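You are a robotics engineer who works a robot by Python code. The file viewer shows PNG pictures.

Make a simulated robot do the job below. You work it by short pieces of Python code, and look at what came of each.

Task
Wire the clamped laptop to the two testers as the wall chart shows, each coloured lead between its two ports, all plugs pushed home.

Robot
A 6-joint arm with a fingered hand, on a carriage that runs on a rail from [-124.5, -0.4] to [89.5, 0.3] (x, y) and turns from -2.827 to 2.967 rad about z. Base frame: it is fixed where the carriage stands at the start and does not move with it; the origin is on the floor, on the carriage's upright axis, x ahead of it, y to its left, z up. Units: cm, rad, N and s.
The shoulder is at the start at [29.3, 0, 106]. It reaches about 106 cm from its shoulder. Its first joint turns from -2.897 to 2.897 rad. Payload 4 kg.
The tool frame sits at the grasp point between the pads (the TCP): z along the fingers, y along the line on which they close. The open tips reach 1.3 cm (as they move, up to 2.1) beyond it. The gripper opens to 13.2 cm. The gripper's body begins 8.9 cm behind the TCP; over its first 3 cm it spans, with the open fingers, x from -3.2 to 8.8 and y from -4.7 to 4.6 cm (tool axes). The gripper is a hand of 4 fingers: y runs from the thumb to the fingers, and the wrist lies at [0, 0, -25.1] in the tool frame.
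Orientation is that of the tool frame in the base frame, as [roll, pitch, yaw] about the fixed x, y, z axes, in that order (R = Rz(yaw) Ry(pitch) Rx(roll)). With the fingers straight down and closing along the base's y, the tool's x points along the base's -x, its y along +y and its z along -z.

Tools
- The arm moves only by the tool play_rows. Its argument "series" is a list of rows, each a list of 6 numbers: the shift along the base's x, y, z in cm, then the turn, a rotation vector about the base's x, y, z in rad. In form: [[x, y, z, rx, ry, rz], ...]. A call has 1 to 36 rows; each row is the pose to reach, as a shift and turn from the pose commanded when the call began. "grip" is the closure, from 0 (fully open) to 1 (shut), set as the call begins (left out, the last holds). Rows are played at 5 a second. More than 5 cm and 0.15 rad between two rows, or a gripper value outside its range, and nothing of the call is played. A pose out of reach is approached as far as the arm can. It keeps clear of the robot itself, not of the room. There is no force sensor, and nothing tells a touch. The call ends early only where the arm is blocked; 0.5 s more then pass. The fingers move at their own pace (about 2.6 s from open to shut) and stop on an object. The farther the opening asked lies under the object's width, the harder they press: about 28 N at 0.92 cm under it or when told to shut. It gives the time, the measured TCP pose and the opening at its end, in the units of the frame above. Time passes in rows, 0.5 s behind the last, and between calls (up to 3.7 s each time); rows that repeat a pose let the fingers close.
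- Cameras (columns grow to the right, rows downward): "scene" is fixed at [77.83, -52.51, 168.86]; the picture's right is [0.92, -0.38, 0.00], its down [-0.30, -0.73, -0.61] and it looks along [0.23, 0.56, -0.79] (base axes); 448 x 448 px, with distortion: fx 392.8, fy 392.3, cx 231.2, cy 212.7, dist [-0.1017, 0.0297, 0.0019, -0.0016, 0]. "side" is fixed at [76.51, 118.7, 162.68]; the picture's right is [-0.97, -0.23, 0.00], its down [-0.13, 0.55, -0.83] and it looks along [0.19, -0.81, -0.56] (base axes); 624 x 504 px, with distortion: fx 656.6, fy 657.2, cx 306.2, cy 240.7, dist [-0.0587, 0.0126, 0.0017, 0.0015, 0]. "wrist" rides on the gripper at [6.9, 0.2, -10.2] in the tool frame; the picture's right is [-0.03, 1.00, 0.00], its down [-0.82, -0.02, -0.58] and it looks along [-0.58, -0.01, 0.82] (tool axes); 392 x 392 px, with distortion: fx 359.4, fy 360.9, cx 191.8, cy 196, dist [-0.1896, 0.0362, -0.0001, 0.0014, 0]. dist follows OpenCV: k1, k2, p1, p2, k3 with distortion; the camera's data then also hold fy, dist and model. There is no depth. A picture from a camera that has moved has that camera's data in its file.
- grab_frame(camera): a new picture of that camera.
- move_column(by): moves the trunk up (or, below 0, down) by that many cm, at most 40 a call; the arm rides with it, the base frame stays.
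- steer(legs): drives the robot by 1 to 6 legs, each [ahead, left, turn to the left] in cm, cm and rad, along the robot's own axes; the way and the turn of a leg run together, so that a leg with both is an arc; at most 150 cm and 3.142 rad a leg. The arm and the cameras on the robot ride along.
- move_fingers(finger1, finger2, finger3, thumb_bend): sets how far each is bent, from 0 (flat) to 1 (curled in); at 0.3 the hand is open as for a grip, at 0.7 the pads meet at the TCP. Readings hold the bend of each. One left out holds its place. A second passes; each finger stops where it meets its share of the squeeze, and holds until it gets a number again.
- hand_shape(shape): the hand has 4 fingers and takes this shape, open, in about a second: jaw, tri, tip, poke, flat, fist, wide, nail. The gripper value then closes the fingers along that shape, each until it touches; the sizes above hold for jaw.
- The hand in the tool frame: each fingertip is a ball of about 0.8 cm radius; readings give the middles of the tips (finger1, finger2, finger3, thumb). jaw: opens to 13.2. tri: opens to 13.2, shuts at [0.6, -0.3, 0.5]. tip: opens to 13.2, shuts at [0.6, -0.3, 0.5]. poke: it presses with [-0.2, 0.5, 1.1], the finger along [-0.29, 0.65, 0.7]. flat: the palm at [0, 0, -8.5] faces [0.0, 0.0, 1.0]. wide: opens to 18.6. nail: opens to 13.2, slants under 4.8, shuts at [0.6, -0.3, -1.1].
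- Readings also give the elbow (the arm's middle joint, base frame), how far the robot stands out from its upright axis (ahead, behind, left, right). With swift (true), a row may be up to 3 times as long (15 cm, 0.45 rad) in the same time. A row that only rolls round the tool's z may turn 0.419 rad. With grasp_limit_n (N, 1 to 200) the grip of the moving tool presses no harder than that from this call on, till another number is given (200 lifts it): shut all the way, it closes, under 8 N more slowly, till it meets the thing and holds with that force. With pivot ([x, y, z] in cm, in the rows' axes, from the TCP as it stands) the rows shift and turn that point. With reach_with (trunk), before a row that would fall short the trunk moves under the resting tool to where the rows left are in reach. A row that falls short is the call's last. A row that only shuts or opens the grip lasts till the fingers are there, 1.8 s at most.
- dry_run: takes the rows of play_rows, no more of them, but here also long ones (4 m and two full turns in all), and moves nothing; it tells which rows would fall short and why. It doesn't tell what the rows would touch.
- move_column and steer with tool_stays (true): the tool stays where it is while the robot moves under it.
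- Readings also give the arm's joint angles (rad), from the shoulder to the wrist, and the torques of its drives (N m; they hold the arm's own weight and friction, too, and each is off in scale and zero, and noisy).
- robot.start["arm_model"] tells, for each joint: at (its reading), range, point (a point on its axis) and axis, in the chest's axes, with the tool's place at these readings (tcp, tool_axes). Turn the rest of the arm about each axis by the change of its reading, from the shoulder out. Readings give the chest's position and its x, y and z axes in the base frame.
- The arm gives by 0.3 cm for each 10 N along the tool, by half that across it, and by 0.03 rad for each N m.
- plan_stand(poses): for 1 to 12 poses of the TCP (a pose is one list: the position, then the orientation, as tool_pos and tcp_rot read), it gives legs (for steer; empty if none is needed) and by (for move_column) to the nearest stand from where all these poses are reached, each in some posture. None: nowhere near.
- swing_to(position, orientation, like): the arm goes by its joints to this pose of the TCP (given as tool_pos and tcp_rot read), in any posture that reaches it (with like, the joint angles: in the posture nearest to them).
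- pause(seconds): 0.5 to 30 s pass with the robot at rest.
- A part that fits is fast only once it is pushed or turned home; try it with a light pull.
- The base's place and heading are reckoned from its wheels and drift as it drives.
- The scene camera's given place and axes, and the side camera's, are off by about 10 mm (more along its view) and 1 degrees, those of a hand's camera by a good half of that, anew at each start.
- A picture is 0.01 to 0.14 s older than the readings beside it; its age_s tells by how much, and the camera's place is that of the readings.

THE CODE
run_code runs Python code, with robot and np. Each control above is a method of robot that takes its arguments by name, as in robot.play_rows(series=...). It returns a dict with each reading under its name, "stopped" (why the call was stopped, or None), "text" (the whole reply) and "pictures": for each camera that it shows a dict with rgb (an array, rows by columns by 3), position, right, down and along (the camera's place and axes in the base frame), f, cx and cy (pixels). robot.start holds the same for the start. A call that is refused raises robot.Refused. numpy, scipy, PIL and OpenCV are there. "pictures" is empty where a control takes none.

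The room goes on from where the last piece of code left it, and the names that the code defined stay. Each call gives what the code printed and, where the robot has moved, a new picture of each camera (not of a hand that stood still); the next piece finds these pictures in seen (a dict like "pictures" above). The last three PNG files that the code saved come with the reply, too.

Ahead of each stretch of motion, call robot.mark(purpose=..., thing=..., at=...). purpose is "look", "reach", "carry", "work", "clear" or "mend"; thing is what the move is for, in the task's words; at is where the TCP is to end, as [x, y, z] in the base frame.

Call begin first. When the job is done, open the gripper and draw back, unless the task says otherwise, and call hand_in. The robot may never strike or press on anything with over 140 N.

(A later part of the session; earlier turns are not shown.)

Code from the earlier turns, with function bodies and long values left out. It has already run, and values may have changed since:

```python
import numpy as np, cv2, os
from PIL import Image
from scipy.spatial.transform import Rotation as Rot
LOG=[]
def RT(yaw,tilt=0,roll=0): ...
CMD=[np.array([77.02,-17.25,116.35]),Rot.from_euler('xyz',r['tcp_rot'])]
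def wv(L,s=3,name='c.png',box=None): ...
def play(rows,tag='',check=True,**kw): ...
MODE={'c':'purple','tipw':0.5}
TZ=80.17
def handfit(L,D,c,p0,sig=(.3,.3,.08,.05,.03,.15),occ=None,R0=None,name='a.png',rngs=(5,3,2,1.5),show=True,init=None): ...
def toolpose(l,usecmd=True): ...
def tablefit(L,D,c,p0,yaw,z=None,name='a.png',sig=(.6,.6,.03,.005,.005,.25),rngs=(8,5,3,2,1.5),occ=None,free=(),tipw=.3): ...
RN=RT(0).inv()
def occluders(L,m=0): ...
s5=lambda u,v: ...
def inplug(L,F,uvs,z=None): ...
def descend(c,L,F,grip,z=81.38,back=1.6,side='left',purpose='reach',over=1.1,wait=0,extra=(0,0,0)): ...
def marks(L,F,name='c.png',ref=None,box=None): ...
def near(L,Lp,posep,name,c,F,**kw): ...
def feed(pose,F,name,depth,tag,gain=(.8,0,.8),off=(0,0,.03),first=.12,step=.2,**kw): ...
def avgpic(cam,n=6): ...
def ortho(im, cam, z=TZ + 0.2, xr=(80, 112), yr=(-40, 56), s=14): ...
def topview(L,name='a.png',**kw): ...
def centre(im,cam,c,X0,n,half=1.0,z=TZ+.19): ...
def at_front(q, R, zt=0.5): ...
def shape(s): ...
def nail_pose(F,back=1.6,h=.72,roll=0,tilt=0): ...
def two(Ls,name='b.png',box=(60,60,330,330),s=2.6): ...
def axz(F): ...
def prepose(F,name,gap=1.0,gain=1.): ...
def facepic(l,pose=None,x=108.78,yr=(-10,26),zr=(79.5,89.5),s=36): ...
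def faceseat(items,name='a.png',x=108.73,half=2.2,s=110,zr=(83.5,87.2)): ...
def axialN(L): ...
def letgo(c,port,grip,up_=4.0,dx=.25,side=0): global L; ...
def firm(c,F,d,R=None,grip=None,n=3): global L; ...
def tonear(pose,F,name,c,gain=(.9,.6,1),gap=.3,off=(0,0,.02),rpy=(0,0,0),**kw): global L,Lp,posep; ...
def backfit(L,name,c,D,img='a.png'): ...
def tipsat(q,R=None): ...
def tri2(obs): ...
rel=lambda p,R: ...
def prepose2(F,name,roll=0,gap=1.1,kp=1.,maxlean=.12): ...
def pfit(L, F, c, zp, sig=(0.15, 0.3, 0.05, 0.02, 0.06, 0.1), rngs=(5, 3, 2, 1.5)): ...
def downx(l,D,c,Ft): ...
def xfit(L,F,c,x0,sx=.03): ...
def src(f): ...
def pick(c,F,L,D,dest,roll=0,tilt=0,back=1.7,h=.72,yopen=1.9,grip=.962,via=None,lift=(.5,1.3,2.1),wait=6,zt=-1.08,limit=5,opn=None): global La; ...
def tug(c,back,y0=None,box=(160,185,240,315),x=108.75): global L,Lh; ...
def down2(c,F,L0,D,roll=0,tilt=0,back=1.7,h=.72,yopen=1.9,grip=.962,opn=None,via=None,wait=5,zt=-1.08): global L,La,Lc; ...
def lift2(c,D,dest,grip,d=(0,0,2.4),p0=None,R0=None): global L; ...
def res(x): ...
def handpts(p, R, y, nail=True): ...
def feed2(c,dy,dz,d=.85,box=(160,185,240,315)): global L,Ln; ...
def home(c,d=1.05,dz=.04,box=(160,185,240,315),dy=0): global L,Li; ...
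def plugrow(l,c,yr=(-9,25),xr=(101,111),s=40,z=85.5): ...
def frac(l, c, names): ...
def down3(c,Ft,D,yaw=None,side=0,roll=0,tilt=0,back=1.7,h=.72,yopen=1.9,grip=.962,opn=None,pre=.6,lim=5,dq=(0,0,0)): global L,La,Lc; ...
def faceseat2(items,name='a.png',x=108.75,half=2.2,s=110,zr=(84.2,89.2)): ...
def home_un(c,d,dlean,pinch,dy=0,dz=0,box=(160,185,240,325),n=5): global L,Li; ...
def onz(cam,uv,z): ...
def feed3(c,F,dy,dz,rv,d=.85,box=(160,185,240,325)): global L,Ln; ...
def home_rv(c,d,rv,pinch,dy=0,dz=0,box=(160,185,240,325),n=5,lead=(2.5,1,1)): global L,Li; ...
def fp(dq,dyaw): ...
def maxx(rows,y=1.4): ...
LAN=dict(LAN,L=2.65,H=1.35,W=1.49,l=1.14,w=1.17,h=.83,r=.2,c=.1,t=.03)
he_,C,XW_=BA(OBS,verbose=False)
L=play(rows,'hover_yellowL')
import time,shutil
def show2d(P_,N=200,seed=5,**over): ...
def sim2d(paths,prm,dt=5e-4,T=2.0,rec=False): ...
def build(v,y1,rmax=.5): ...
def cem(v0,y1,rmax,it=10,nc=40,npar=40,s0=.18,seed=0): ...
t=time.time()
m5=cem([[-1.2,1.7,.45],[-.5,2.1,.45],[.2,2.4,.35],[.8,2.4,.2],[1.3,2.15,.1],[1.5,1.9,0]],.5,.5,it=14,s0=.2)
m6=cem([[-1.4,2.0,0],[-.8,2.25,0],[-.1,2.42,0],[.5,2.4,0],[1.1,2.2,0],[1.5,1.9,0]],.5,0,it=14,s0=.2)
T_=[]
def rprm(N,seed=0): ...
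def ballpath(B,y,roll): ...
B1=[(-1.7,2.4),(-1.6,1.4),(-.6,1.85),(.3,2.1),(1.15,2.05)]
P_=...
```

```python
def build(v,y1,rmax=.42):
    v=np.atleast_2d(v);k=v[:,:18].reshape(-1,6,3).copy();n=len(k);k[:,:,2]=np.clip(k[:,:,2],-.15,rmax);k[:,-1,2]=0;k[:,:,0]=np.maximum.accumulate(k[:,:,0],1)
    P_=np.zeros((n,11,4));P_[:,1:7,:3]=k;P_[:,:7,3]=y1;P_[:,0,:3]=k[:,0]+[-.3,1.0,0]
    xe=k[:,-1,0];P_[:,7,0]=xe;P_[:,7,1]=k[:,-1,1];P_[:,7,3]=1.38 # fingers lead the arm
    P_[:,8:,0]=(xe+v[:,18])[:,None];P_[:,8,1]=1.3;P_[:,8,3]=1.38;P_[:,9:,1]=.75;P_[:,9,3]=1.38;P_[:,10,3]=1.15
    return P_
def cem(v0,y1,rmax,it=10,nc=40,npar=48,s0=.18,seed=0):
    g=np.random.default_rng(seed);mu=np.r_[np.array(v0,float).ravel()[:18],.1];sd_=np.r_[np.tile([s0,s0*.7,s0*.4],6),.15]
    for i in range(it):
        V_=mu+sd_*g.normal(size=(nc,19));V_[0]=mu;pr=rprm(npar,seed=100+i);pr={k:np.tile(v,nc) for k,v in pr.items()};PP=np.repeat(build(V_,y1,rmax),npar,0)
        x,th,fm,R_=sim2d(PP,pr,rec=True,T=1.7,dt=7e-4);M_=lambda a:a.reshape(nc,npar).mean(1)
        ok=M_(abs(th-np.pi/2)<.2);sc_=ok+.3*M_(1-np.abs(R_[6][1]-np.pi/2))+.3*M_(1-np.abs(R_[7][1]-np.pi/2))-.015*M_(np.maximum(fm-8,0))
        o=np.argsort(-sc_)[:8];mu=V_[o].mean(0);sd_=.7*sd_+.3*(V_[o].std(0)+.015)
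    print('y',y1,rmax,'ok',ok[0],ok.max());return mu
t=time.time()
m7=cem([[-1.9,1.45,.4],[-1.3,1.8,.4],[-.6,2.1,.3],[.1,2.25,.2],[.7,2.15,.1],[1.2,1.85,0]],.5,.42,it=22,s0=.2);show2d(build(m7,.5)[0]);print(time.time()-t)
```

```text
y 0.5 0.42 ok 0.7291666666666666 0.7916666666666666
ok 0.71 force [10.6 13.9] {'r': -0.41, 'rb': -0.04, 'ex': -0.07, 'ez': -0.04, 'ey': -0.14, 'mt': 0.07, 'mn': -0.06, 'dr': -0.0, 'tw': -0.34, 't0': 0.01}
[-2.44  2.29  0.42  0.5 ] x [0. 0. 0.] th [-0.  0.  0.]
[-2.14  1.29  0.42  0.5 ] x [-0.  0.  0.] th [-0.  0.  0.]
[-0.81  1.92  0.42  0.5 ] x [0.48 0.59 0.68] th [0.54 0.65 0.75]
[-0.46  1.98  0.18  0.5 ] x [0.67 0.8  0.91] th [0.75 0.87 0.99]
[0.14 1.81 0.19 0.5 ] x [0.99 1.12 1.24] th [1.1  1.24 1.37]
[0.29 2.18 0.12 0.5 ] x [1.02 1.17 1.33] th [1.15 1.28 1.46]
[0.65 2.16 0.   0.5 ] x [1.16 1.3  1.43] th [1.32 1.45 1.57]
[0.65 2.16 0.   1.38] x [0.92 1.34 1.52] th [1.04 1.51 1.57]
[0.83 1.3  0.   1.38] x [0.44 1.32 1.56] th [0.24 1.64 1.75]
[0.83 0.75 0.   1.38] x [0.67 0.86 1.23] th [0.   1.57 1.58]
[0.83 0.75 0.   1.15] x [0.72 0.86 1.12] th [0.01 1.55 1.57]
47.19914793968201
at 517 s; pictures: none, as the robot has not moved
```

```python
def build(v,y1,rmax=.33):
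    v=np.atleast_2d(v);k=v[:,:21].reshape(-1,7,3).copy();n=len(k);k[:,:,2]=np.clip(k[:,:,2],-.1,rmax);k[:,:,0]=np.maximum.accumulate(k[:,:,0],1)
    d=y1+.15;P_=np.zeros((n,10,4));P_[:,1:8,0]=k[:,:,0]-d*np.cos(k[:,:,2]);P_[:,1:8,1]=k[:,:,1]-d*np.sin(k[:,:,2]);P_[:,1:8,2]=k[:,:,2];P_[:,:,3]=y1
    P_[:,1:8,1]=np.maximum(P_[:,1:8,1],.8+y1*np.abs(np.sin(k[:,:,2])))
    P_[:,0]=P_[:,1]+[-.2,1.0,0,0];P_[:,8:,0]=(P_[:,7,0]+v[:,21])[:,None];P_[:,8:,1]=.75;P_[:,9,3]=1.15
    return P_
def cem(v0,y1,rmax,it=10,nc=40,npar=48,s0=.18,seed=0):
    g=np.random.default_rng(seed);mu=np.r_[np.array(v0,float).ravel()[:21],.05];sd_=np.r_[np.tile([s0,s0*.6,s0*.3],7),.1]
    for i in range(it):
        V_=mu+sd_*g.normal(size=(nc,22));V_[0]=mu;pr=rprm(npar,seed=100+i);pr={k:np.tile(v,nc) for k,v in pr.items()};PP=np.repeat(build(V_,y1,rmax),npar,0)
        x,th,fm,R_=sim2d(PP,pr,rec=True,T=1.7,dt=7e-4);M_=lambda a:a.reshape(nc,npar).mean(1)
        ok=M_(abs(th-np.pi/2)<.15);sc_=ok+.3*M_(1-np.abs(th-np.pi/2))-.025*M_(np.maximum(fm-7,0))-.3*M_(np.abs(R_[7][0]-PP[:,8,0]))
        o=np.argsort(-sc_)[:8];mu=V_[o].mean(0);sd_=.7*sd_+.3*(V_[o].std(0)+.015)
    print('y',y1,rmax,'ok',ok[0],ok.max());return mu
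v0=[[-1.2,1.95,.33],[-.5,2.3,.33],[.3,2.45,.33],[1.1,2.35,.33],[1.9,2.05,.33],[2.6,1.75,.3],[2.95,1.3,.15]]
show2d(build(np.r_[np.ravel(v0),.03],1.42)[0])
t=time.time();m8=cem(v0,1.42,.33,it=16,s0=.15);show2d(build(m8,1.42)[0]);print(np.round(m8,2),time.time()-t)
```

```text
ok 0.09 force [ 9.8 12.5] {'r': -0.1, 'rb': -0.01, 'ex': 0.07, 'ez': -0.12, 'ey': 0.13, 'mt': 0.02, 'mn': -0.18, 'dr': 0.07, 'tw': -0.08, 't0': 0.14}
[-2.89  2.44  0.33  1.42] x [0. 0. 0.] th [-0.  0.  0.]
[-2.69  1.44  0.33  1.42] x [-0.  0.  0.] th [-0.01  0.    0.  ]
[-1.99  1.79  0.33  1.42] x [0.   0.3  0.37] th [0.   0.32 0.41]
[-1.19  1.94  0.33  1.42] x [0.   0.7  0.78] th [0.   0.76 0.84]
[-0.39  1.84  0.33  1.42] x [0.   1.09 1.2 ] th [0.   1.18 1.28]
[0.41 1.54 0.33 1.42] x [0.14 1.41 1.55] th [0.01 1.57 1.73]
[1.1  1.29 0.3  1.42] x [0.64 1.79 1.95] th [0.   2.03 2.23]
[1.4  1.07 0.15 1.42] x [0.91 2.06 2.21] th [0.   2.4  2.64]
[1.43 0.75 0.   1.42] x [0.88 1.35 2.01] th [-0.27  0.14  2.82]
[1.43 0.75 0.   1.15] x [1.12 1.4  1.56] th [-0.01  0.09  2.76]
y 1.42 0.33 ok 0.9791666666666666 0.9791666666666666
ok 0.885 force [2.  4.2] {'r': -0.27, 'rb': -0.08, 'ex': 0.11, 'ez': -0.24, 'ey': -0.09, 'mt': 0.21, 'mn': -0.04, 'dr': 0.14, 'tw': -0.24, 't0': 0.05}
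[-3.13  2.26  0.33  1.42] x [0. 0. 0.] th [-0.  0.  0.]
[-2.93  1.26  0.33  1.42] x [-0.  0.  0.] th [-0.  0.  0.]
[-1.92  1.62  0.33  1.42] x [0.26 0.41 0.52] th [0.3  0.42 0.54]
[-1.28  2.11  0.1   1.42] x [0.62 0.78 0.9 ] th [0.69 0.83 0.95]
[-0.29  1.78  0.29  1.42] x [1.08 1.22 1.39] th [1.22 1.33 1.49]
[0.96 1.73 0.33 1.42] x [0.96 1.25 1.46] th [0.88 1.37 1.57]
[1.81 1.9  0.33 1.42] x [1.54 1.75 1.89] th [1.29 1.57 1.65]
[1.8  1.25 0.32 1.42] x [1.62 1.77 1.92] th [1.03 1.57 1.57]
[1.91 0.75 0.   1.42] x [1.64 1.79 1.91] th [1.13 1.57 1.57]
[1.91 0.75 0.   1.15] x [1.79 1.9  2.  ] th [1.18 1.57 1.57]
[-1.44  1.67  0.37 -0.43  2.13  0.39  0.28  2.28  0.1   1.21  2.24  0.29  2.45  2.24  0.39  3.29  2.41  0.43  3.15  1.27  0.32  0.11] 32.64258813858032
at 517 s; pictures: none, as the robot has not moved
```

```python
def build(v,y1,rmax=.33):
    v=np.atleast_2d(v);n=len(v);XL=np.array([-1.5,-.6,.3,1.2,2.1,2.7,3.1]);H_=v[:,:7];ro=np.full((n,7),rmax)
    d=y1+.15;P_=np.zeros((n,11,4));P_[:,1:8,0]=XL-d*np.cos(ro)+(y1-1.42)*2*np.array([0,0,0,0,0,.5,1]);P_[:,1:8,1]=H_-d*np.sin(ro);P_[:,1:8,2]=ro;P_[:,:,3]=y1
    P_[:,1:8,1]=np.maximum(P_[:,1:8,1],.8+y1*np.abs(np.sin(ro)))
    P_[:,0]=P_[:,1]+[-.2,1.0,0,0];P_[:,8,0]=P_[:,7,0]+v[:,7];P_[:,8,1]=v[:,9];P_[:,8,2]=np.clip(v[:,10],0,rmax);P_[:,8,1]=np.maximum(P_[:,8,1],.8+y1*np.sin(P_[:,8,2]));P_[:,9:,0]=(P_[:,8,0]+v[:,8])[:,None];P_[:,9:,1]=.75;P_[:,10,3]=1.15
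    return P_
def cem(v0,y1,rmax,it=10,nc=30,npar=70,seed=0):
    g=np.random.default_rng(seed);mu=np.array(v0,float);sd_=np.r_[[.12]*7,.15,.12,.15,.06]
    for i in range(it):
        V_=mu+sd_*g.normal(size=(nc,11));V_[0]=mu;pr=rprm(npar,seed=100+i);pr['ez']*=1.4;pr['ex']*=1.3;pr={k:np.tile(v,nc) for k,v in pr.items()};PP=np.repeat(build(V_,y1,rmax),npar,0)
        x,th,fm,R_=sim2d(PP,pr,rec=True,T=1.9,dt=7e-4);M_=lambda a:a.reshape(nc,npar).mean(1)
        ok=M_(abs(th-np.pi/2)<.12);sc_=ok+.3*M_(1-np.abs(th-np.pi/2))-.025*M_(np.maximum(fm-7,0))
        o=np.argsort(-sc_)[:7];mu=V_[o].mean(0);sd_=.7*sd_+.3*(V_[o].std(0)+.015)
    print('y',y1,rmax,'ok',ok[0],ok.max());return mu
v0=[1.7,2.05,2.25,2.22,2.2,2.25,2.1,.2,.1,1.25,.25]
t=time.time();m9=cem(v0,1.42,.33,it=14);show2d(build(m9,1.42)[0],N=400);print(np.round(m9,2),time.time()-t)
show2d(build(m9,1.69)[0],N=400)
```

```text
y 1.42 0.33 ok 0.9714285714285714 0.9857142857142858
ok 0.9625 force [3.8 6.1] {'r': -0.16, 'rb': -0.06, 'ex': 0.06, 'ez': -0.2, 'ey': -0.03, 'mt': 0.11, 'mn': 0.05, 'dr': 0.05, 'tw': -0.25, 't0': 0.14}
[-3.19  2.26  0.33  1.42] x [0. 0. 0.] th [-0.  0.  0.]
[-2.99  1.26  0.33  1.42] x [-0.  0.  0.] th [-0.  0.  0.]
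[-2.09  1.4   0.33  1.42] x [0.23 0.34 0.58] th [0.11 0.28 0.4 ]
[-1.19  1.69  0.33  1.42] x [0.71 0.81 1.07] th [0.59 0.82 0.95]
[-0.29  1.6   0.33  1.42] x [1.17 1.28 1.54] th [1.09 1.36 1.49]
[0.61 1.61 0.33 1.42] x [1.21 1.41 1.92] th [1.38 1.56 1.83]
[1.21 1.77 0.33 1.42] x [1.24 1.41 2.  ] th [1.23 1.54 1.59]
[1.61 1.88 0.33 1.42] x [1.44 1.61 1.92] th [1.27 1.57 1.62]
[2.23 1.66 0.21 1.42] x [1.94 2.11 2.24] th [1.57 1.57 1.59]
[2.38 0.75 0.   1.42] x [2.04 2.2  2.35] th [1.54 1.56 1.57]
[2.38 0.75 0.   1.15] x [2.22 2.34 2.45] th [1.55 1.56 1.57]
[1.7  1.91 2.2  2.1  2.11 2.28 2.39 0.61 0.15 1.66 0.21] 35.55483794212341
ok 0.8225 force [4.5 6.1] {'r': -0.1, 'rb': -0.16, 'ex': -0.02, 'ez': -0.1, 'ey': -0.1, 'mt': 0.11, 'mn': 0.01, 'dr': 0.18, 'tw': -0.5, 't0': 0.21}
[-3.44  2.35  0.33  1.69] x [0. 0. 0.] th [-0.  0.  0.]
[-3.24  1.35  0.33  1.69] x [-0.  0.  0.] th [-0.  0.  0.]
[-2.34  1.35  0.33  1.69] x [0.18 0.29 0.6 ] th [0.01 0.2  0.32]
[-1.44  1.6   0.33  1.69] x [0.65 0.76 1.15] th [0.38 0.75 0.88]
[-0.54  1.51  0.33  1.69] x [1.1  1.22 1.62] th [0.87 1.28 1.41]
[0.36 1.52 0.33 1.69] x [1.21 1.41 2.06] th [1.3  1.51 1.7 ]
[1.23 1.68 0.33 1.69] x [0.96 1.41 2.18] th [0.43 1.46 1.57]
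[1.9  1.79 0.33 1.69] x [1.46 1.66 2.12] th [0.47 1.57 1.6 ]
[2.51 1.66 0.21 1.69] x [1.99 2.16 2.3 ] th [0.61 1.57 1.65]
[2.67 0.75 0.   1.69] x [2.07 2.23 2.37] th [0.07 1.56 1.57]
[2.67 0.75 0.   1.15] x [2.53 2.64 2.74] th [0.03 1.56 1.57]
at 517 s; pictures: none, as the robot has not moved
```

```python
yaw=1.567;x0=88.975;yp=49.62;e=CMD[0]-toolpose(L)[0];e[2]=0;print(e)
def hp(x,h,ro): R=RT(yaw,0,-ro);return at_front([x0+x,yp,TZ+h],R,-1.08)+.5*e,R
pts_=[(-1.2,3.5,.11),(-2.3,3.0,.23),(-3.0,2.3,.33),(-3.1,1.65,.33),(-2.95,1.33,.33),(-2.55,1.33,.33),(-2.1,1.44,.33),(-1.65,1.58,.33),(-1.2,1.68,.33),(-.75,1.66,.33),(-.3,1.60,.33),(.15,1.59,.33),(.6,1.62,.33),(1.05,1.72,.33),(1.5,1.8,.33),(1.9,1.72,.29)]
rows=[np.r_[p_-CMD[0],(R*CMD[1].inv()).as_rotvec()] for p_,R in [hp(*q) for q in pts_]]
robot.mark(purpose='mend',thing='yellow lead, loose plug: roll it back flat (the cord had twisted it onto its side)',at=hp(*pts_[-1])[0].tolist())
L=play(rows,'roll_yellowL',grip=.906);wv(L)
```

```text
[ 0.108 -0.124  0.   ]
{'stopped': None, 'time': 520.8, 'tool_pos': [91.24, 47.82, 80.95], 'tcp_rot': [-2.852, 0.002, -1.576], 'width': 1.17, 'bend': [0.72, 0.72, 0.72, 0.57], 'fingertips': [[1.84, 1.39, -1.12], [-1.8, 1.41, -1.11], [-1.81, -1.41, -0.98], [1.77, -1.42, -1.14]], 'joint angles': [-0.981, 0.773, 0.0, 1.758, -0.515, 0.499, -1.714], 'joint torques': [-0.26, -22.96, -0.02, -9.24, -0.19, -0.14, 0.03]}
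cmd [91.231 47.757 80.855] meas-cmd [0.009 0.063 0.095] [0.002, 0.0, -0.001] log 246
at 521 s; pictures: scene, wrist, side, c.png
```

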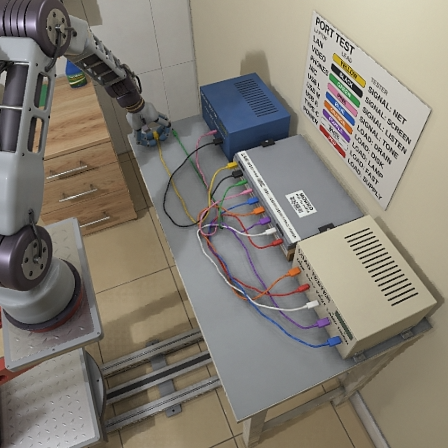

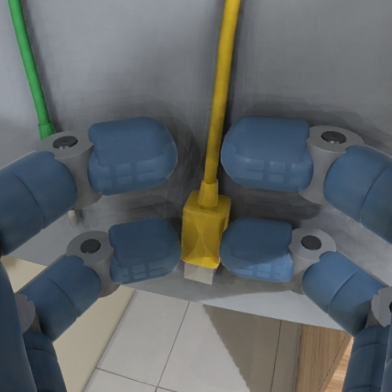

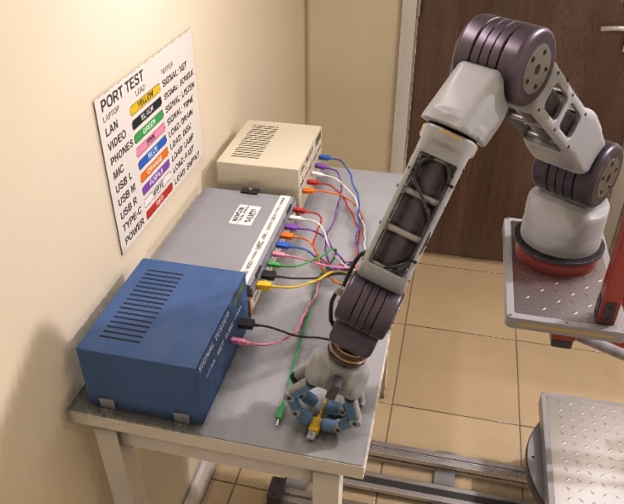

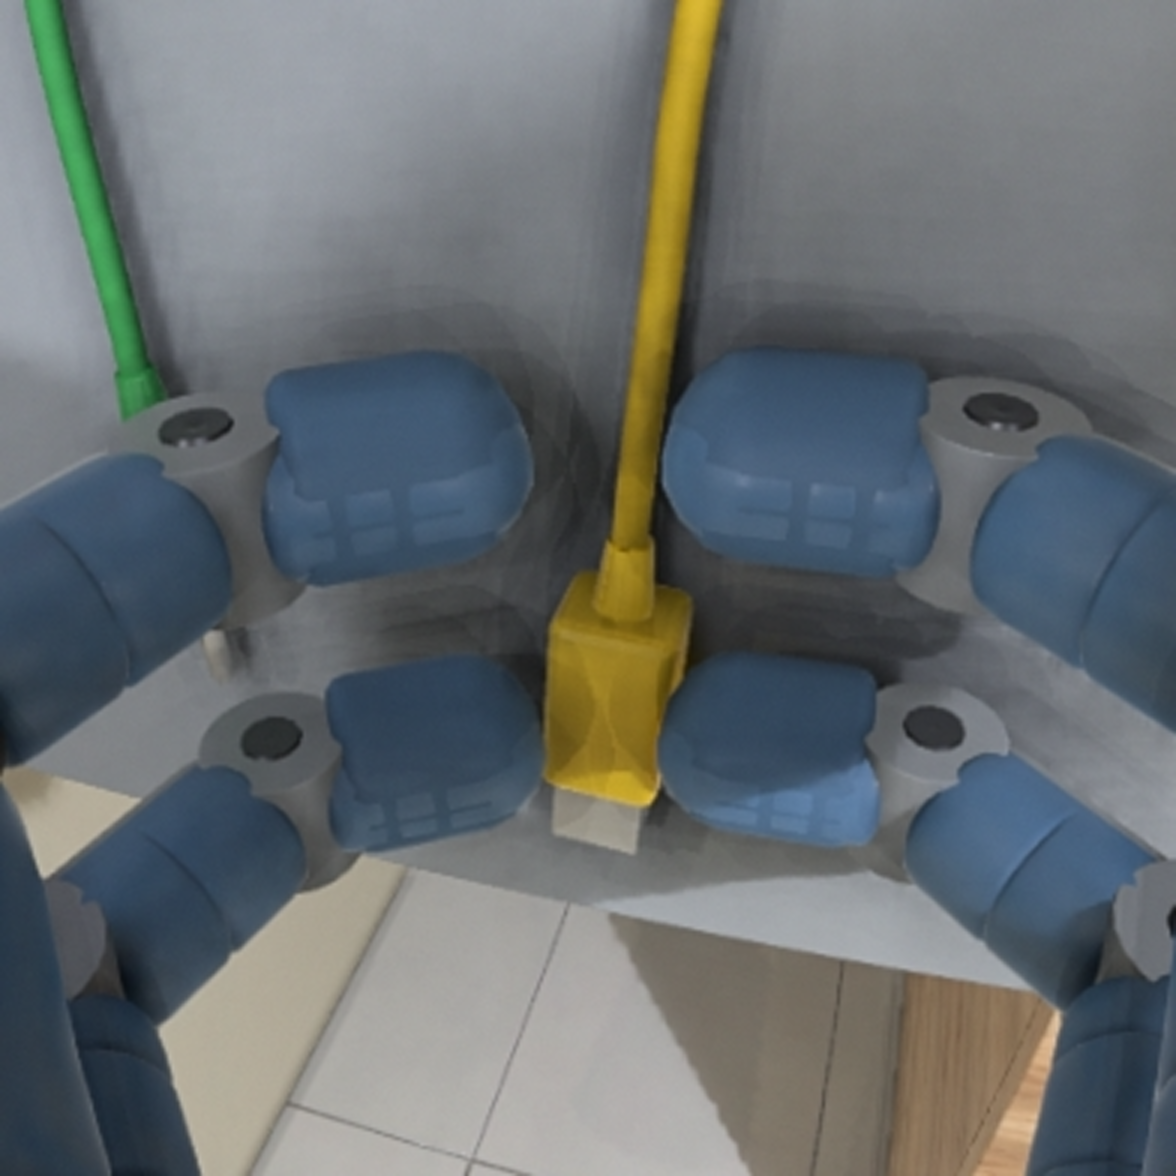

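```python
Ft=tablefit(L,LAN,'yellow',[90.75,51.35],1.56,sig=(.4,.4,.05,.15,.005,.25),rngs=(6,4,3,2,1.5))
p_,R_=toolpose(L);print(p_+R_.apply([[-1.8,0,-1.08],[-1.8,1.41,-1.08],[-1.8,-1.41,-1.08]]),p_-CMD[0])
```

```text
{'L': 2.65, 'W': 1.49, 'H': 1.35, 'r': 0.2, 'l': 1.14, 'w': 1.17, 'h': 0.83, 'c': 0.1, 't': 0.03} p [91.097 51.255 80.819] rpy [0.016 0.    1.528] sd [0.037 0.025 0.036 0.024 0.005 0.012] rms 0.24
[[90.909 49.663 82.006]
 [89.558 49.67  81.604]
 [92.26  49.656 82.409]] [-0.022  0.108  0.11 ]
at 521 s; pictures: a.png
```

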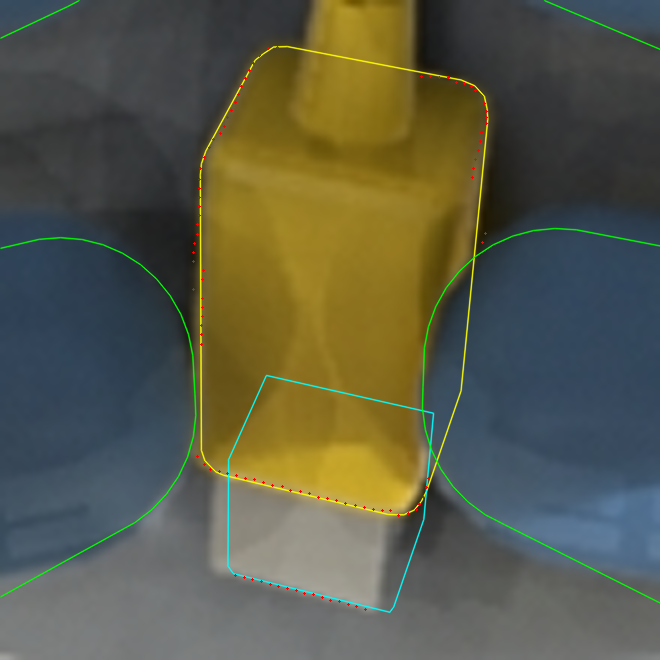

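```python
Ft=tablefit(L,LAN,'yellow',[91.14,51.25],1.47,sig=(.4,.4,.03,.1,.005,.25),rngs=(4,3,2,1.5),tipw=1.0)
```

```text
{'L': 2.65, 'W': 1.49, 'H': 1.35, 'r': 0.2, 'l': 1.14, 'w': 1.17, 'h': 0.83, 'c': 0.1, 't': 0.03} p [91.186 51.235 80.838] rpy [ 0.005 -0.001  1.488] sd [0.027 0.01  0.024 0.019 0.004 0.005] rms 0.25
at 521 s; pictures: a.png
```

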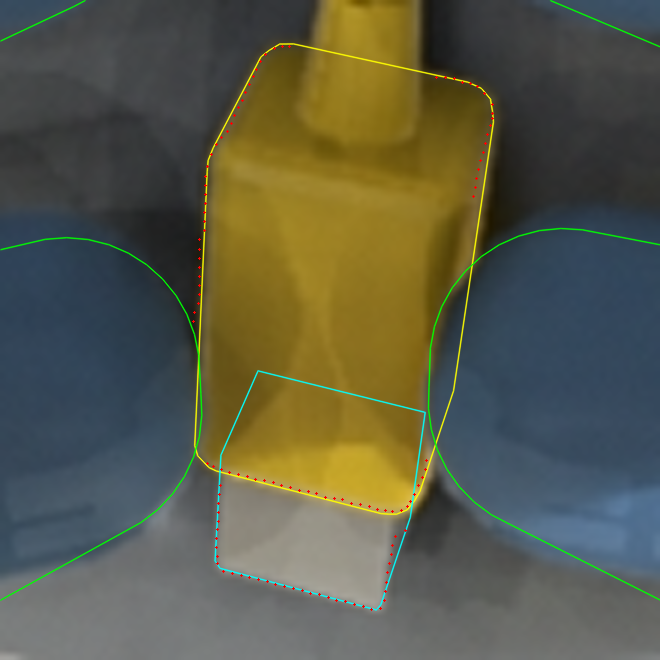

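```python
def hq(x,y,h,ro,yw): R=RT(yw,0,-ro);return at_front([x,y,TZ+h],R,-1.08),R
pts_=[(91.17,49.5,1.62,.2,1.54),(91.22,49.47,1.27,.1,1.51),(91.24,49.46,.9,.02,1.49),(91.22,49.46,.69,0,1.485)]
rows=[np.r_[p_-CMD[0],(R*CMD[1].inv()).as_rotvec()] for p_,R in [hq(*q) for q in pts_]]
robot.mark(purpose='reach',thing='yellow lead, loose plug (for NET)',at=hq(*pts_[-1])[0].tolist())
La=play(rows,'down_yellowL',grip=.878)
Lc=L=play([[-.03,0,-.02,0,0,0]]*2,'close_yellowL',grip=.962,grasp_limit_n=5);two([La,L]);MODE['tipw']=.2
F=handfit(L,LAN,'yellow',[-3.5,0,-1.08+.72-.675],sig=(.2,.3,.03,.1,.02,.1),occ=occluders(L),R0=RN);print(axz(F))
```

```text
{'stopped': None, 'time': 522.1, 'tool_pos': [90.96, 47.7, 79.79], 'tcp_rot': [3.138, 0.003, -1.652], 'width': 1.49, 'bend': [0.71, 0.71, 0.71, 0.55], 'fingertips': [[1.8, 1.64, -1.13], [-1.9, 1.58, -1.12], [-1.82, -1.57, -1.0], [1.76, -1.55, -0.95]], 'joint angles': [-0.885, 0.841, 0.0, 1.604, 0.007, 0.696, -2.182], 'joint torques': [-0.5, -23.81, -0.27, -9.71, -0.04, 0.01, -0.01]}
cmd [91.066 47.667 79.78 ] meas-cmd [-0.106  0.033  0.01 ] [0.003, 0.003, 0.005] log 247
{'stopped': None, 'time': 523.8, 'tool_pos': [90.95, 47.72, 79.74], 'tcp_rot': [3.138, 0.003, -1.652], 'width': 0.66, 'bend': [0.75, 0.72, 0.72, 0.87], 'fingertips': [[1.78, 0.81, -1.19], [-1.85, 1.24, -1.06], [-1.81, -1.25, -1.07], [1.79, -0.92, -1.21]], 'joint angles': [-0.885, 0.841, 0.0, 1.604, 0.007, 0.695, -2.18], 'joint torques': [0.06, -24.16, -0.25, -9.77, 0.0, -0.04, 0.0]}
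cmd [91.036 47.667 79.76 ] meas-cmd [-0.086  0.053 -0.02 ] [0.003, 0.003, 0.005] log 248
in hand p [-3.349  0.054 -1.015] rpy(level hand) [0.017 0.    0.024] sd [0.035 0.023 0.027 0.034 0.013 0.017] rms 0.25
-1.0155381401996637
at 526 s; pictures: scene, wrist, side, b.png, a.png
```

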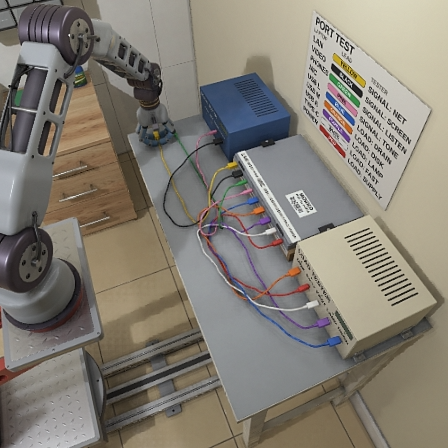

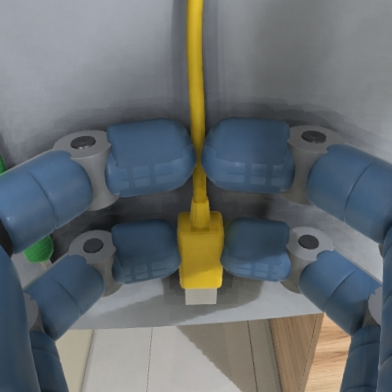

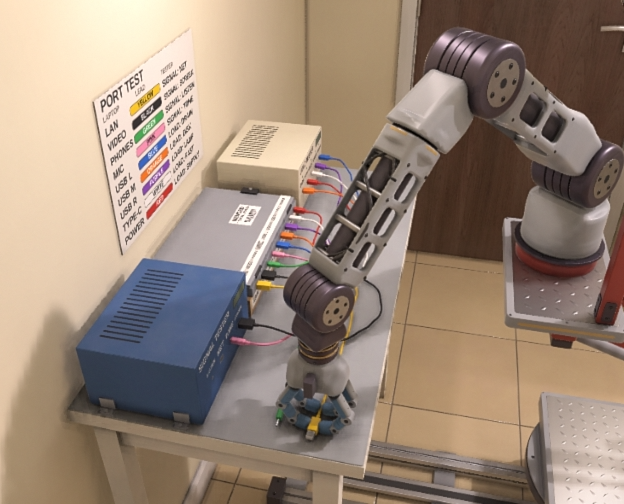

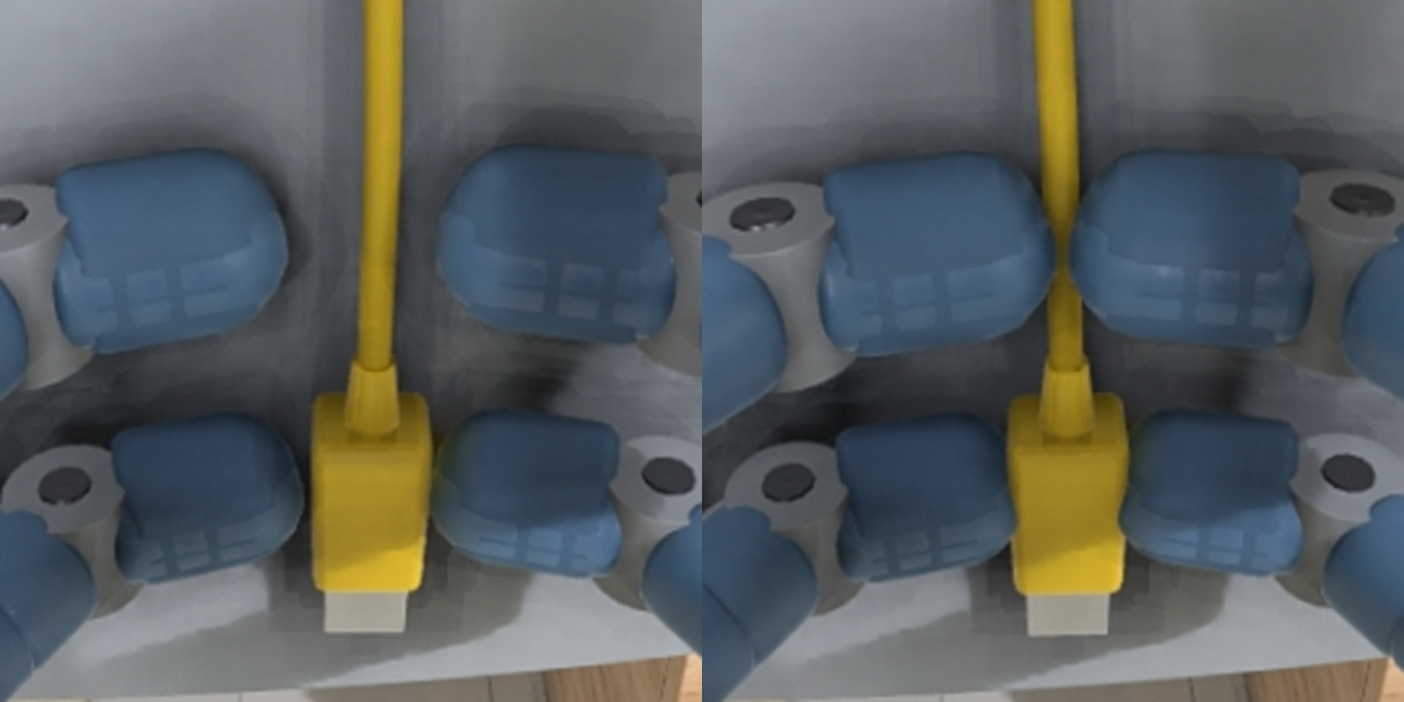

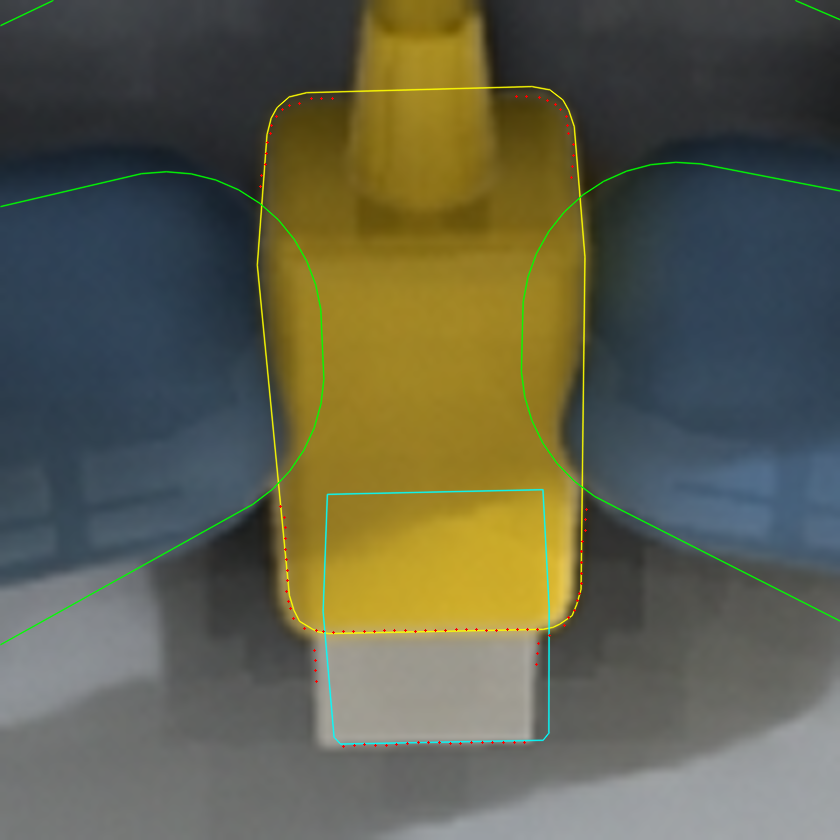

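```python
for i,l in enumerate(LOG):
    if l['tag'].startswith('home'):
        p_,R_=toolpose(l);y_=np.mean(np.abs(np.array(l['r']['fingertips'])[1:3,1]));H_=handpts(p_,R_,y_)[:2]
        z_=R_.apply([0,0,-1])
        if p_[1]<-12 or p_[1]>20: print(i,l['tag'],np.round(p_,2),'lean %.3f roll %.3f'%(z_[0],z_[1]),'x',np.round(H_[:,:,0].max(0),2),'z',np.round(H_[:,3,2],1),'N %.1f'%axialN(l))
MODE['tipw']=1.0
F=handfit(L,LAN,'yellow',[-3.37,0,-1.03],sig=(.2,.3,.02,.05,.01,.1),occ=occluders(L),R0=RN*Rot.from_euler('z',-.03));print(axz(F))
```

```text
128 home_pink [105.18  38.57  85.07] lean -0.009 roll -0.002 x [106.97 106.97 106.95 106.91] z [93.6 93.6] N 12.2
138 home_black [105.3   34.    84.66] lean 0.010 roll -0.007 x [107.11 107.12 107.15 107.19] z [93.2 93.1] N 14.3
178 home_purple2 [105.41 -28.77  84.68] lean 0.020 roll 0.009 x [107.23 107.25 107.31 107.38] z [93.1 93.2] N 10.7
188 home_red2 [105.22 -19.57  84.71] lean 0.058 roll 0.028 x [107.1  107.2  107.39 107.57] z [93.  93.2] N 8.9
198 home_orange2 [105.38 -14.93  84.78] lean 0.023 roll 0.041 x [107.22 107.25 107.32 107.39] z [93.1 93.4] N 10.9
214 home_blue2 [105.27 -33.4   84.57] lean 0.051 roll -0.044 x [107.14 107.21 107.35 107.53] z [93.1 92.8] N 11.2
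215 home_blue2b [105.45 -33.43  84.64] lean 0.052 roll -0.043 x [107.31 107.38 107.53 107.71] z [93.2 92.9] N 11.1
226 home_white2 [105.35 -24.17  84.83] lean 0.028 roll -0.020 x [107.18 107.21 107.29 107.39] z [93.3 93.2] N 10.0
241 home_yellowR [105.17  22.71  85.01] lean 0.047 roll 0.085 x [107.02 107.08 107.21 107.38] z [93.1 93.7] N 10.7
242 home_yellowRb [105.17  22.7   85.03] lean 0.048 roll 0.086 x [107.02 107.09 107.22 107.39] z [93.1 93.7] N 13.4
in hand p [-3.341 -0.01  -1.024] rpy(level hand) [-0.02  -0.003 -0.014] sd [0.025 0.008 0.019 0.022 0.007 0.008] rms 0.28
-1.0192248910064412
at 526 s; pictures: a.png
```

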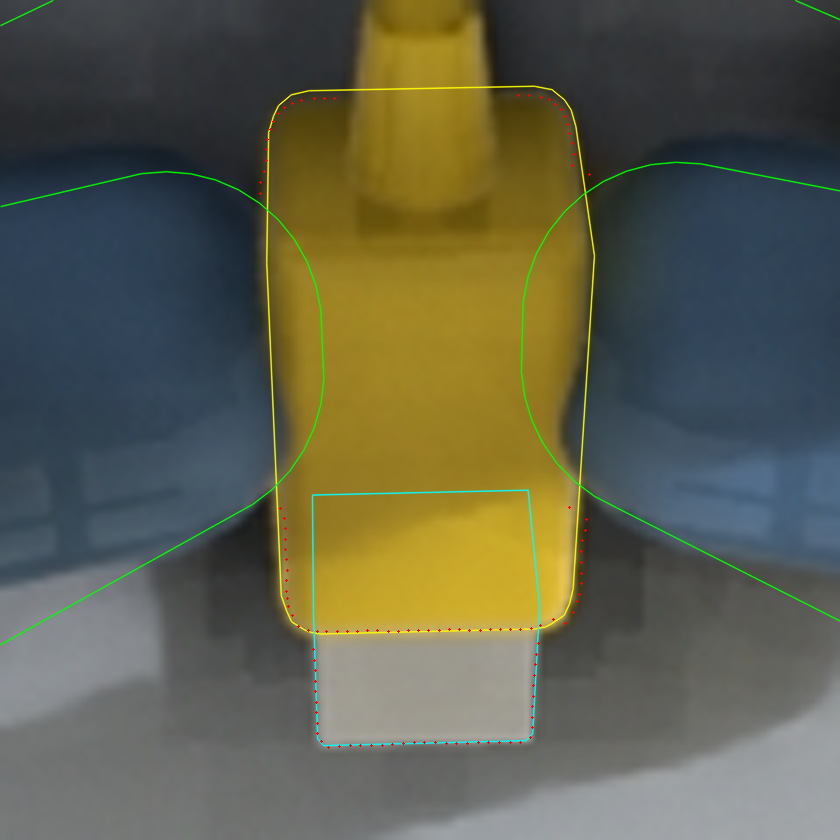

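```python
F0=F
robot.mark(purpose='carry',thing='yellow lead, plug to NET',at=[105.3,43.2,84.3])
d=np.array([.8,-.3,2.6]);L=play([[0,0,.03,0,0,0],[0,0,.08,0,0,0],[0,0,.5,0,0,0],list(d*[.3,.3,.55])+[0,0,0],list(d)+[0,0,0]],'lift_yellowL',grip=.962,grasp_limit_n=200)
two([Lc,L]);MODE['tipw']=.6
F=handfit(L,LAN,'yellow',F0['p'],sig=(.04,.2,.04,.1,.1,.1),occ=occluders(L),R0=F0['R']);print(axz(F));marks(L,F,ref=Lc)
```

```text
{'stopped': None, 'time': 528.1, 'tool_pos': [91.79, 47.33, 82.31], 'tcp_rot': [3.138, 0.003, -1.652], 'width': 0.65, 'bend': [0.75, 0.72, 0.72, 0.87], 'fingertips': [[1.78, 0.81, -1.19], [-1.85, 1.24, -1.06], [-1.81, -1.25, -1.07], [1.79, -0.92, -1.21]], 'joint angles': [-0.873, 0.805, 0.0, 1.595, 0.007, 0.742, -2.192], 'joint torques': [0.05, -23.64, -0.25, -10.48, -0.04, 0.0, -0.03]}
cmd [91.836 47.367 82.36 ] meas-cmd [-0.046 -0.037 -0.05 ] [0.003, 0.003, 0.005] log 249
in hand p [-3.349  0.001 -1.003] rpy(level hand) [ 0.012 -0.006  0.011] sd [0.03  0.009 0.025 0.02  0.009 0.006] rms 0.25
-0.9945965655055014
model marks [200.477 226.317 287.638 302.592 210.915]
at 528 s; pictures: scene, wrist, side, b.png, a.png, c.png
```

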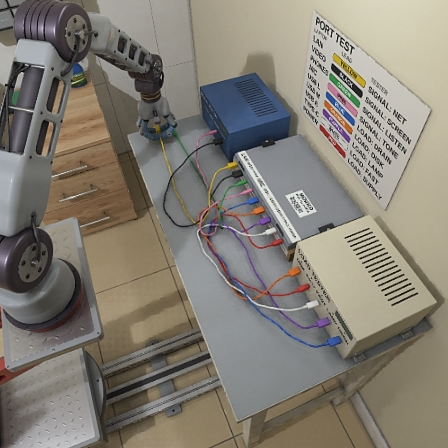

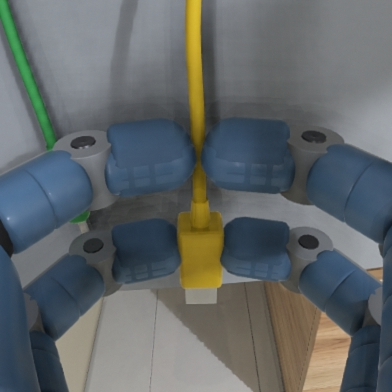

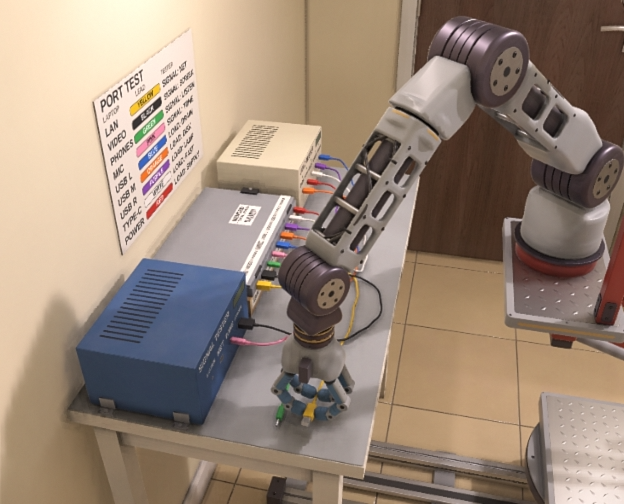

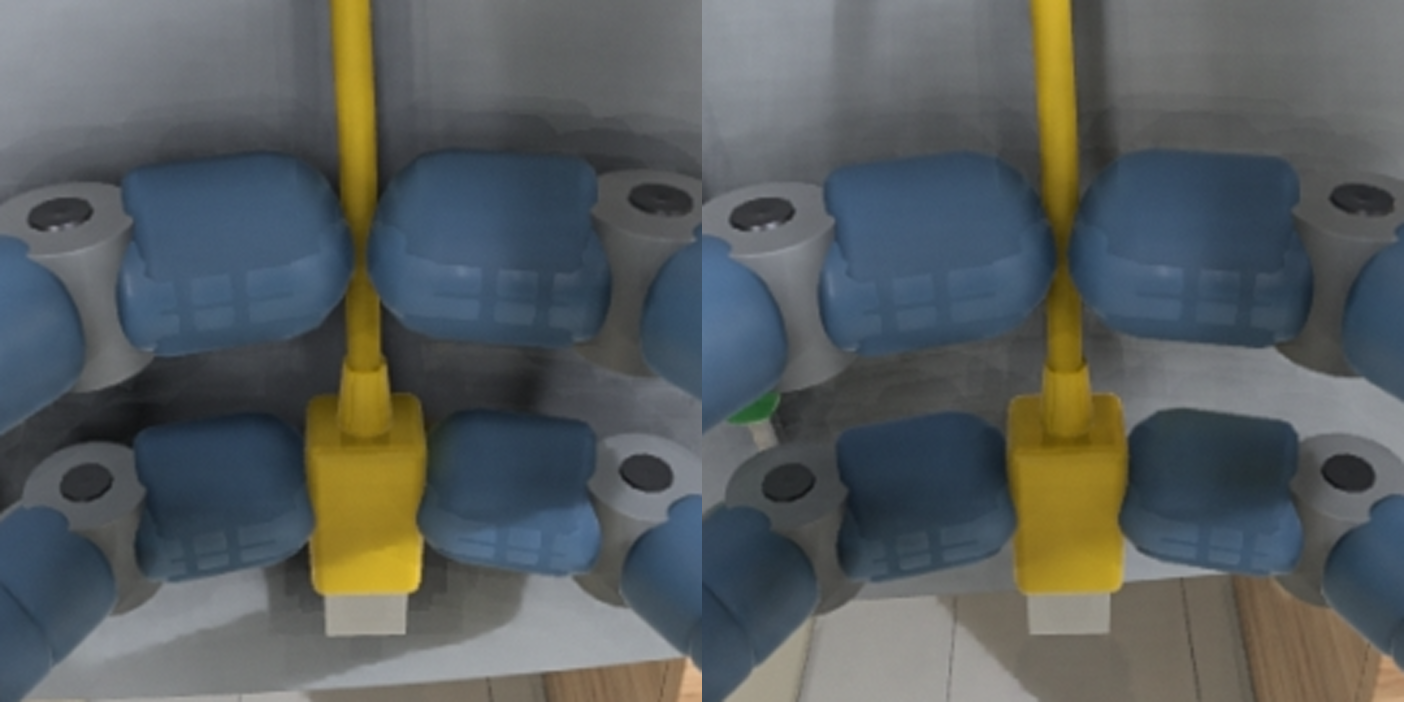

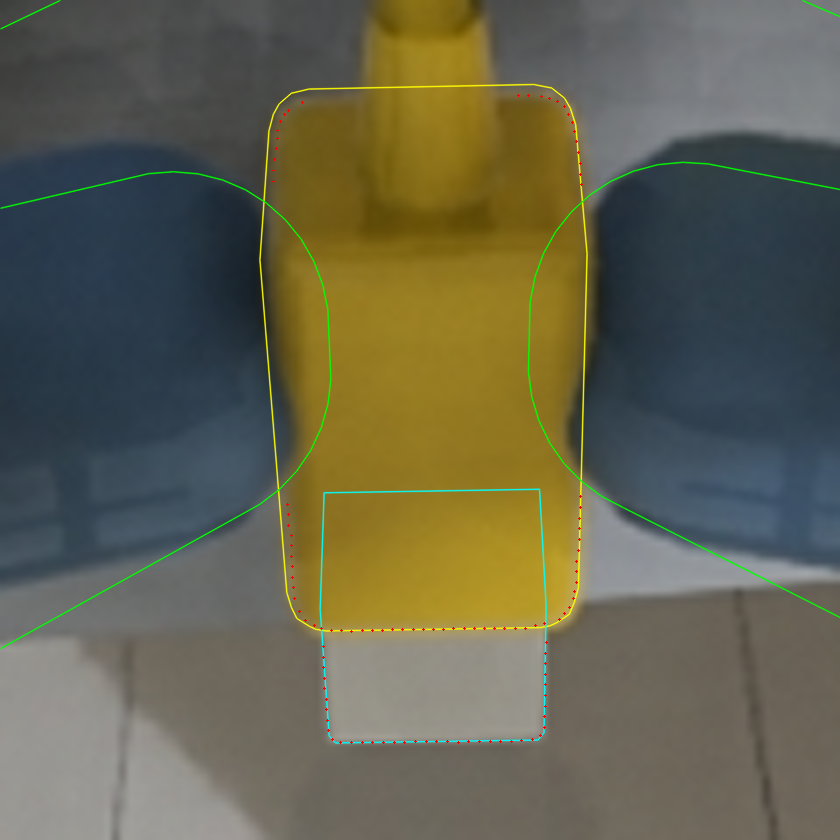

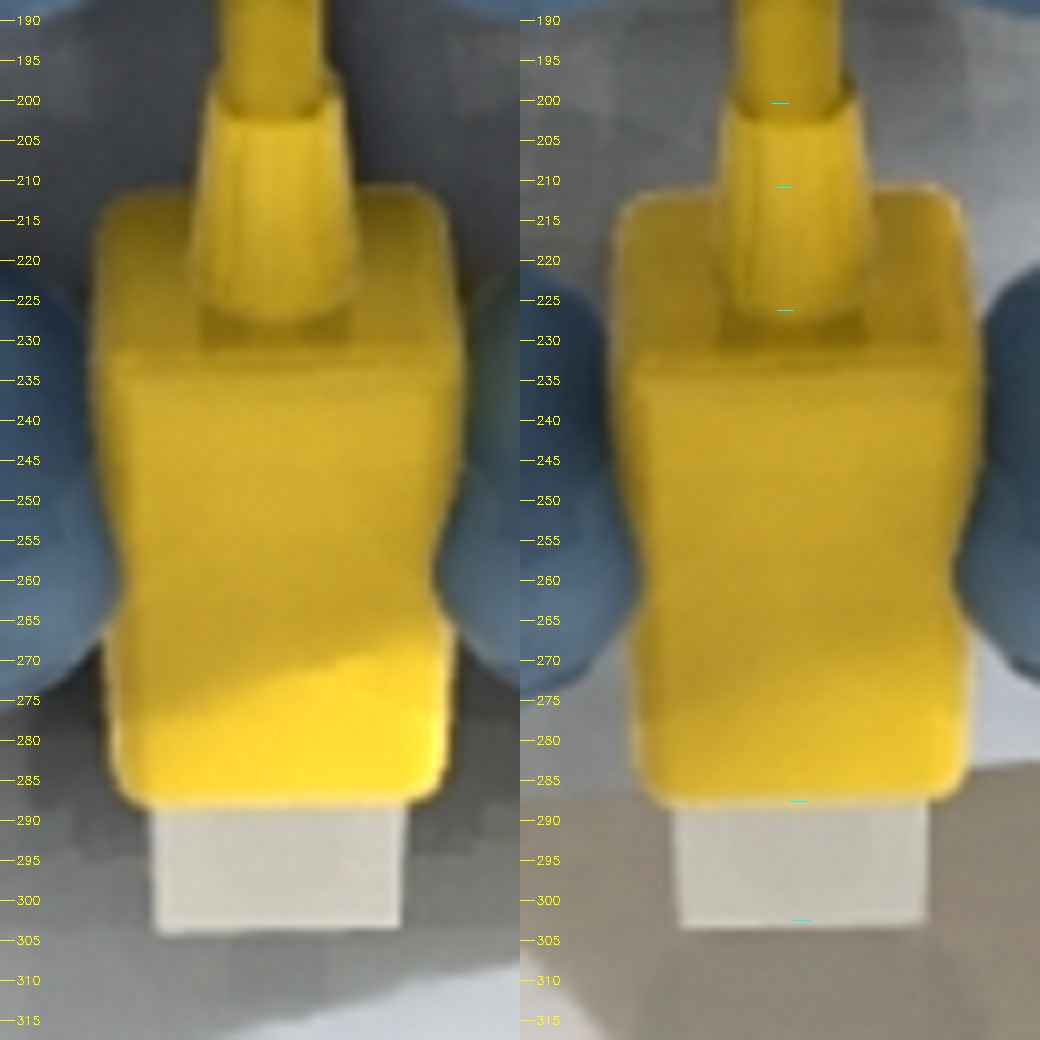

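```python
for i,l in enumerate(LOG):
    if i>165 and l['tag'].split('_')[0] in('close','lift','pre','over'):
        r=l['r'];print(i,l['tag'],r['width'],r['bend'],np.array(r['fingertips'])[:,1],np.array(r['fingertips'])[:,2],r['time'])
T_=[cv2.resize(LOG[i]['p']['wrist']['rgb'][100:310,120:290],None,fx=2.4,fy=2.4,interpolation=cv2.INTER_CUBIC) for i in(235,236,238,248,249,209)]
Image.fromarray(np.vstack([np.hstack(T_[:3]),np.hstack(T_[3:])])).save('a.png')
```

```text
166 close_purple 0.97 [0.76, 0.72, 0.72, 0.57] [ 0.66  1.31 -1.5  -1.12] [-1.36 -1.08 -1.14 -1.28] 355.3
169 close_purple 0.91 [0.76, 0.73, 0.73, 0.57] [ 0.62  1.2  -1.08 -1.21] [-1.32 -1.21 -1.13 -1.34] 362.9
173 close_purple 0.99 [0.75, 0.72, 0.72, 0.58] [ 0.85  1.38 -1.37 -1.09] [-1.33 -1.1  -1.09 -1.24] 374.3
174 lift_purple 0.47 [0.76, 0.72, 0.71, 0.88] [ 0.63  1.36 -1.42 -0.85] [-1.23 -0.9  -0.83 -1.24] 375.8
175 pre_purple2 0.61 [0.73, 0.72, 0.72, 0.59] [ 1.05  1.25 -1.34 -1.1 ] [-1.08 -0.95 -0.98 -1.1 ] 380.3
183 close_red 0.06 [0.75, 0.73, 0.73, 0.62] [ 0.49  1.18 -1.21 -0.79] [-0.9  -1.12 -1.08 -0.89] 397.8
184 lift_red 0.02 [0.75, 0.73, 0.73, 0.62] [ 0.45  1.18 -1.08 -0.69] [-0.97 -1.12 -1.2  -0.89] 399.2
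185 pre_red2 0.02 [0.76, 0.73, 0.73, 0.62] [ 0.44  1.18 -1.08 -0.69] [-0.88 -1.12 -1.2  -0.89] 402.4
193 close_orange 0.62 [0.75, 0.72, 0.72, 0.87] [ 0.74  1.44 -1.25 -0.9 ] [-1.28 -1.06 -0.93 -1.22] 416.2
194 lift_orange 0.61 [0.73, 0.72, 0.72, 0.59] [ 0.93  1.3  -1.38 -1.1 ] [-1.12 -0.89 -0.91 -1.1 ] 417.8
195 pre_orange2 0.62 [0.73, 0.72, 0.72, 0.59] [ 0.93  1.29 -1.35 -1.1 ] [-1.12 -0.92 -1.01 -1.1 ] 421.3
208 close_blue 0.69 [0.75, 0.72, 0.71, 0.87] [ 0.84  1.35 -1.54 -0.91] [-1.29 -0.93 -0.97 -1.19] 443.3
209 lift_blue 0.51 [0.75, 0.72, 0.71, 0.6] [ 0.81  1.35 -1.38 -0.91] [-1.24 -0.93 -0.91 -1.19] 444.8
210 over_blue2 0.6 [0.73, 0.72, 0.72, 0.6] [ 1.11  1.35 -1.31 -1.  ] [-1.05 -0.93 -0.99 -1.08] 447.2
211 pre_blue2 0.53 [0.73, 0.72, 0.72, 0.6] [ 1.11  1.35 -1.31 -1.  ] [-1.05 -0.93 -0.99 -1.08] 450.9
221 close_white 0.83 [0.75, 0.72, 0.73, 0.58] [ 0.8   1.3  -1.19 -1.18] [-1.45 -1.13 -1.08 -1.24] 472.9
222 lift_white 0.28 [0.76, 0.72, 0.72, 0.87] [ 0.65  1.25 -1.19 -0.76] [-1.33 -1.02 -0.98 -1.21] 474.4
223 pre_white2 0.36 [0.74, 0.73, 0.72, 0.6] [ 0.94  1.25 -1.19 -0.93] [-1.06 -1.02 -0.98 -1.12] 478.9
231 close_yellow 0.79 [0.73, 0.72, 0.72, 0.58] [ 1.08  1.38 -1.38 -1.16] [-1.14 -1.01 -0.96 -1.11] 491.5
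235 close_yellow 0.72 [0.76, 0.72, 0.72, 0.88] [ 0.48  1.42 -1.47 -0.93] [-1.25 -1.05 -1.09 -1.19] 498.7
236 lift_yellow 0.58 [0.73, 0.71, 0.72, 0.59] [ 1.01  1.44 -1.33 -1.01] [-1.06 -0.92 -0.9  -1.06] 500.2
237 over_yellowR 0.59 [0.73, 0.73, 0.72, 0.59] [ 1.01  1.19 -1.34 -1.01] [-1.06 -1.   -0.99 -1.06] 505.0
238 pre_yellowR 0.61 [0.73, 0.72, 0.72, 0.59] [ 1.01  1.31 -1.34 -1.01] [-1.06 -1.01 -0.99 -1.06] 507.1
248 close_yellowL 0.66 [0.75, 0.72, 0.72, 0.87] [ 0.81  1.24 -1.25 -0.92] [-1.19 -1.06 -1.07 -1.21] 523.8
249 lift_yellowL 0.65 [0.75, 0.72, 0.72, 0.87] [ 0.81  1.24 -1.25 -0.92] [-1.19 -1.06 -1.07 -1.21] 528.1
at 528 s; pictures: a.png
```

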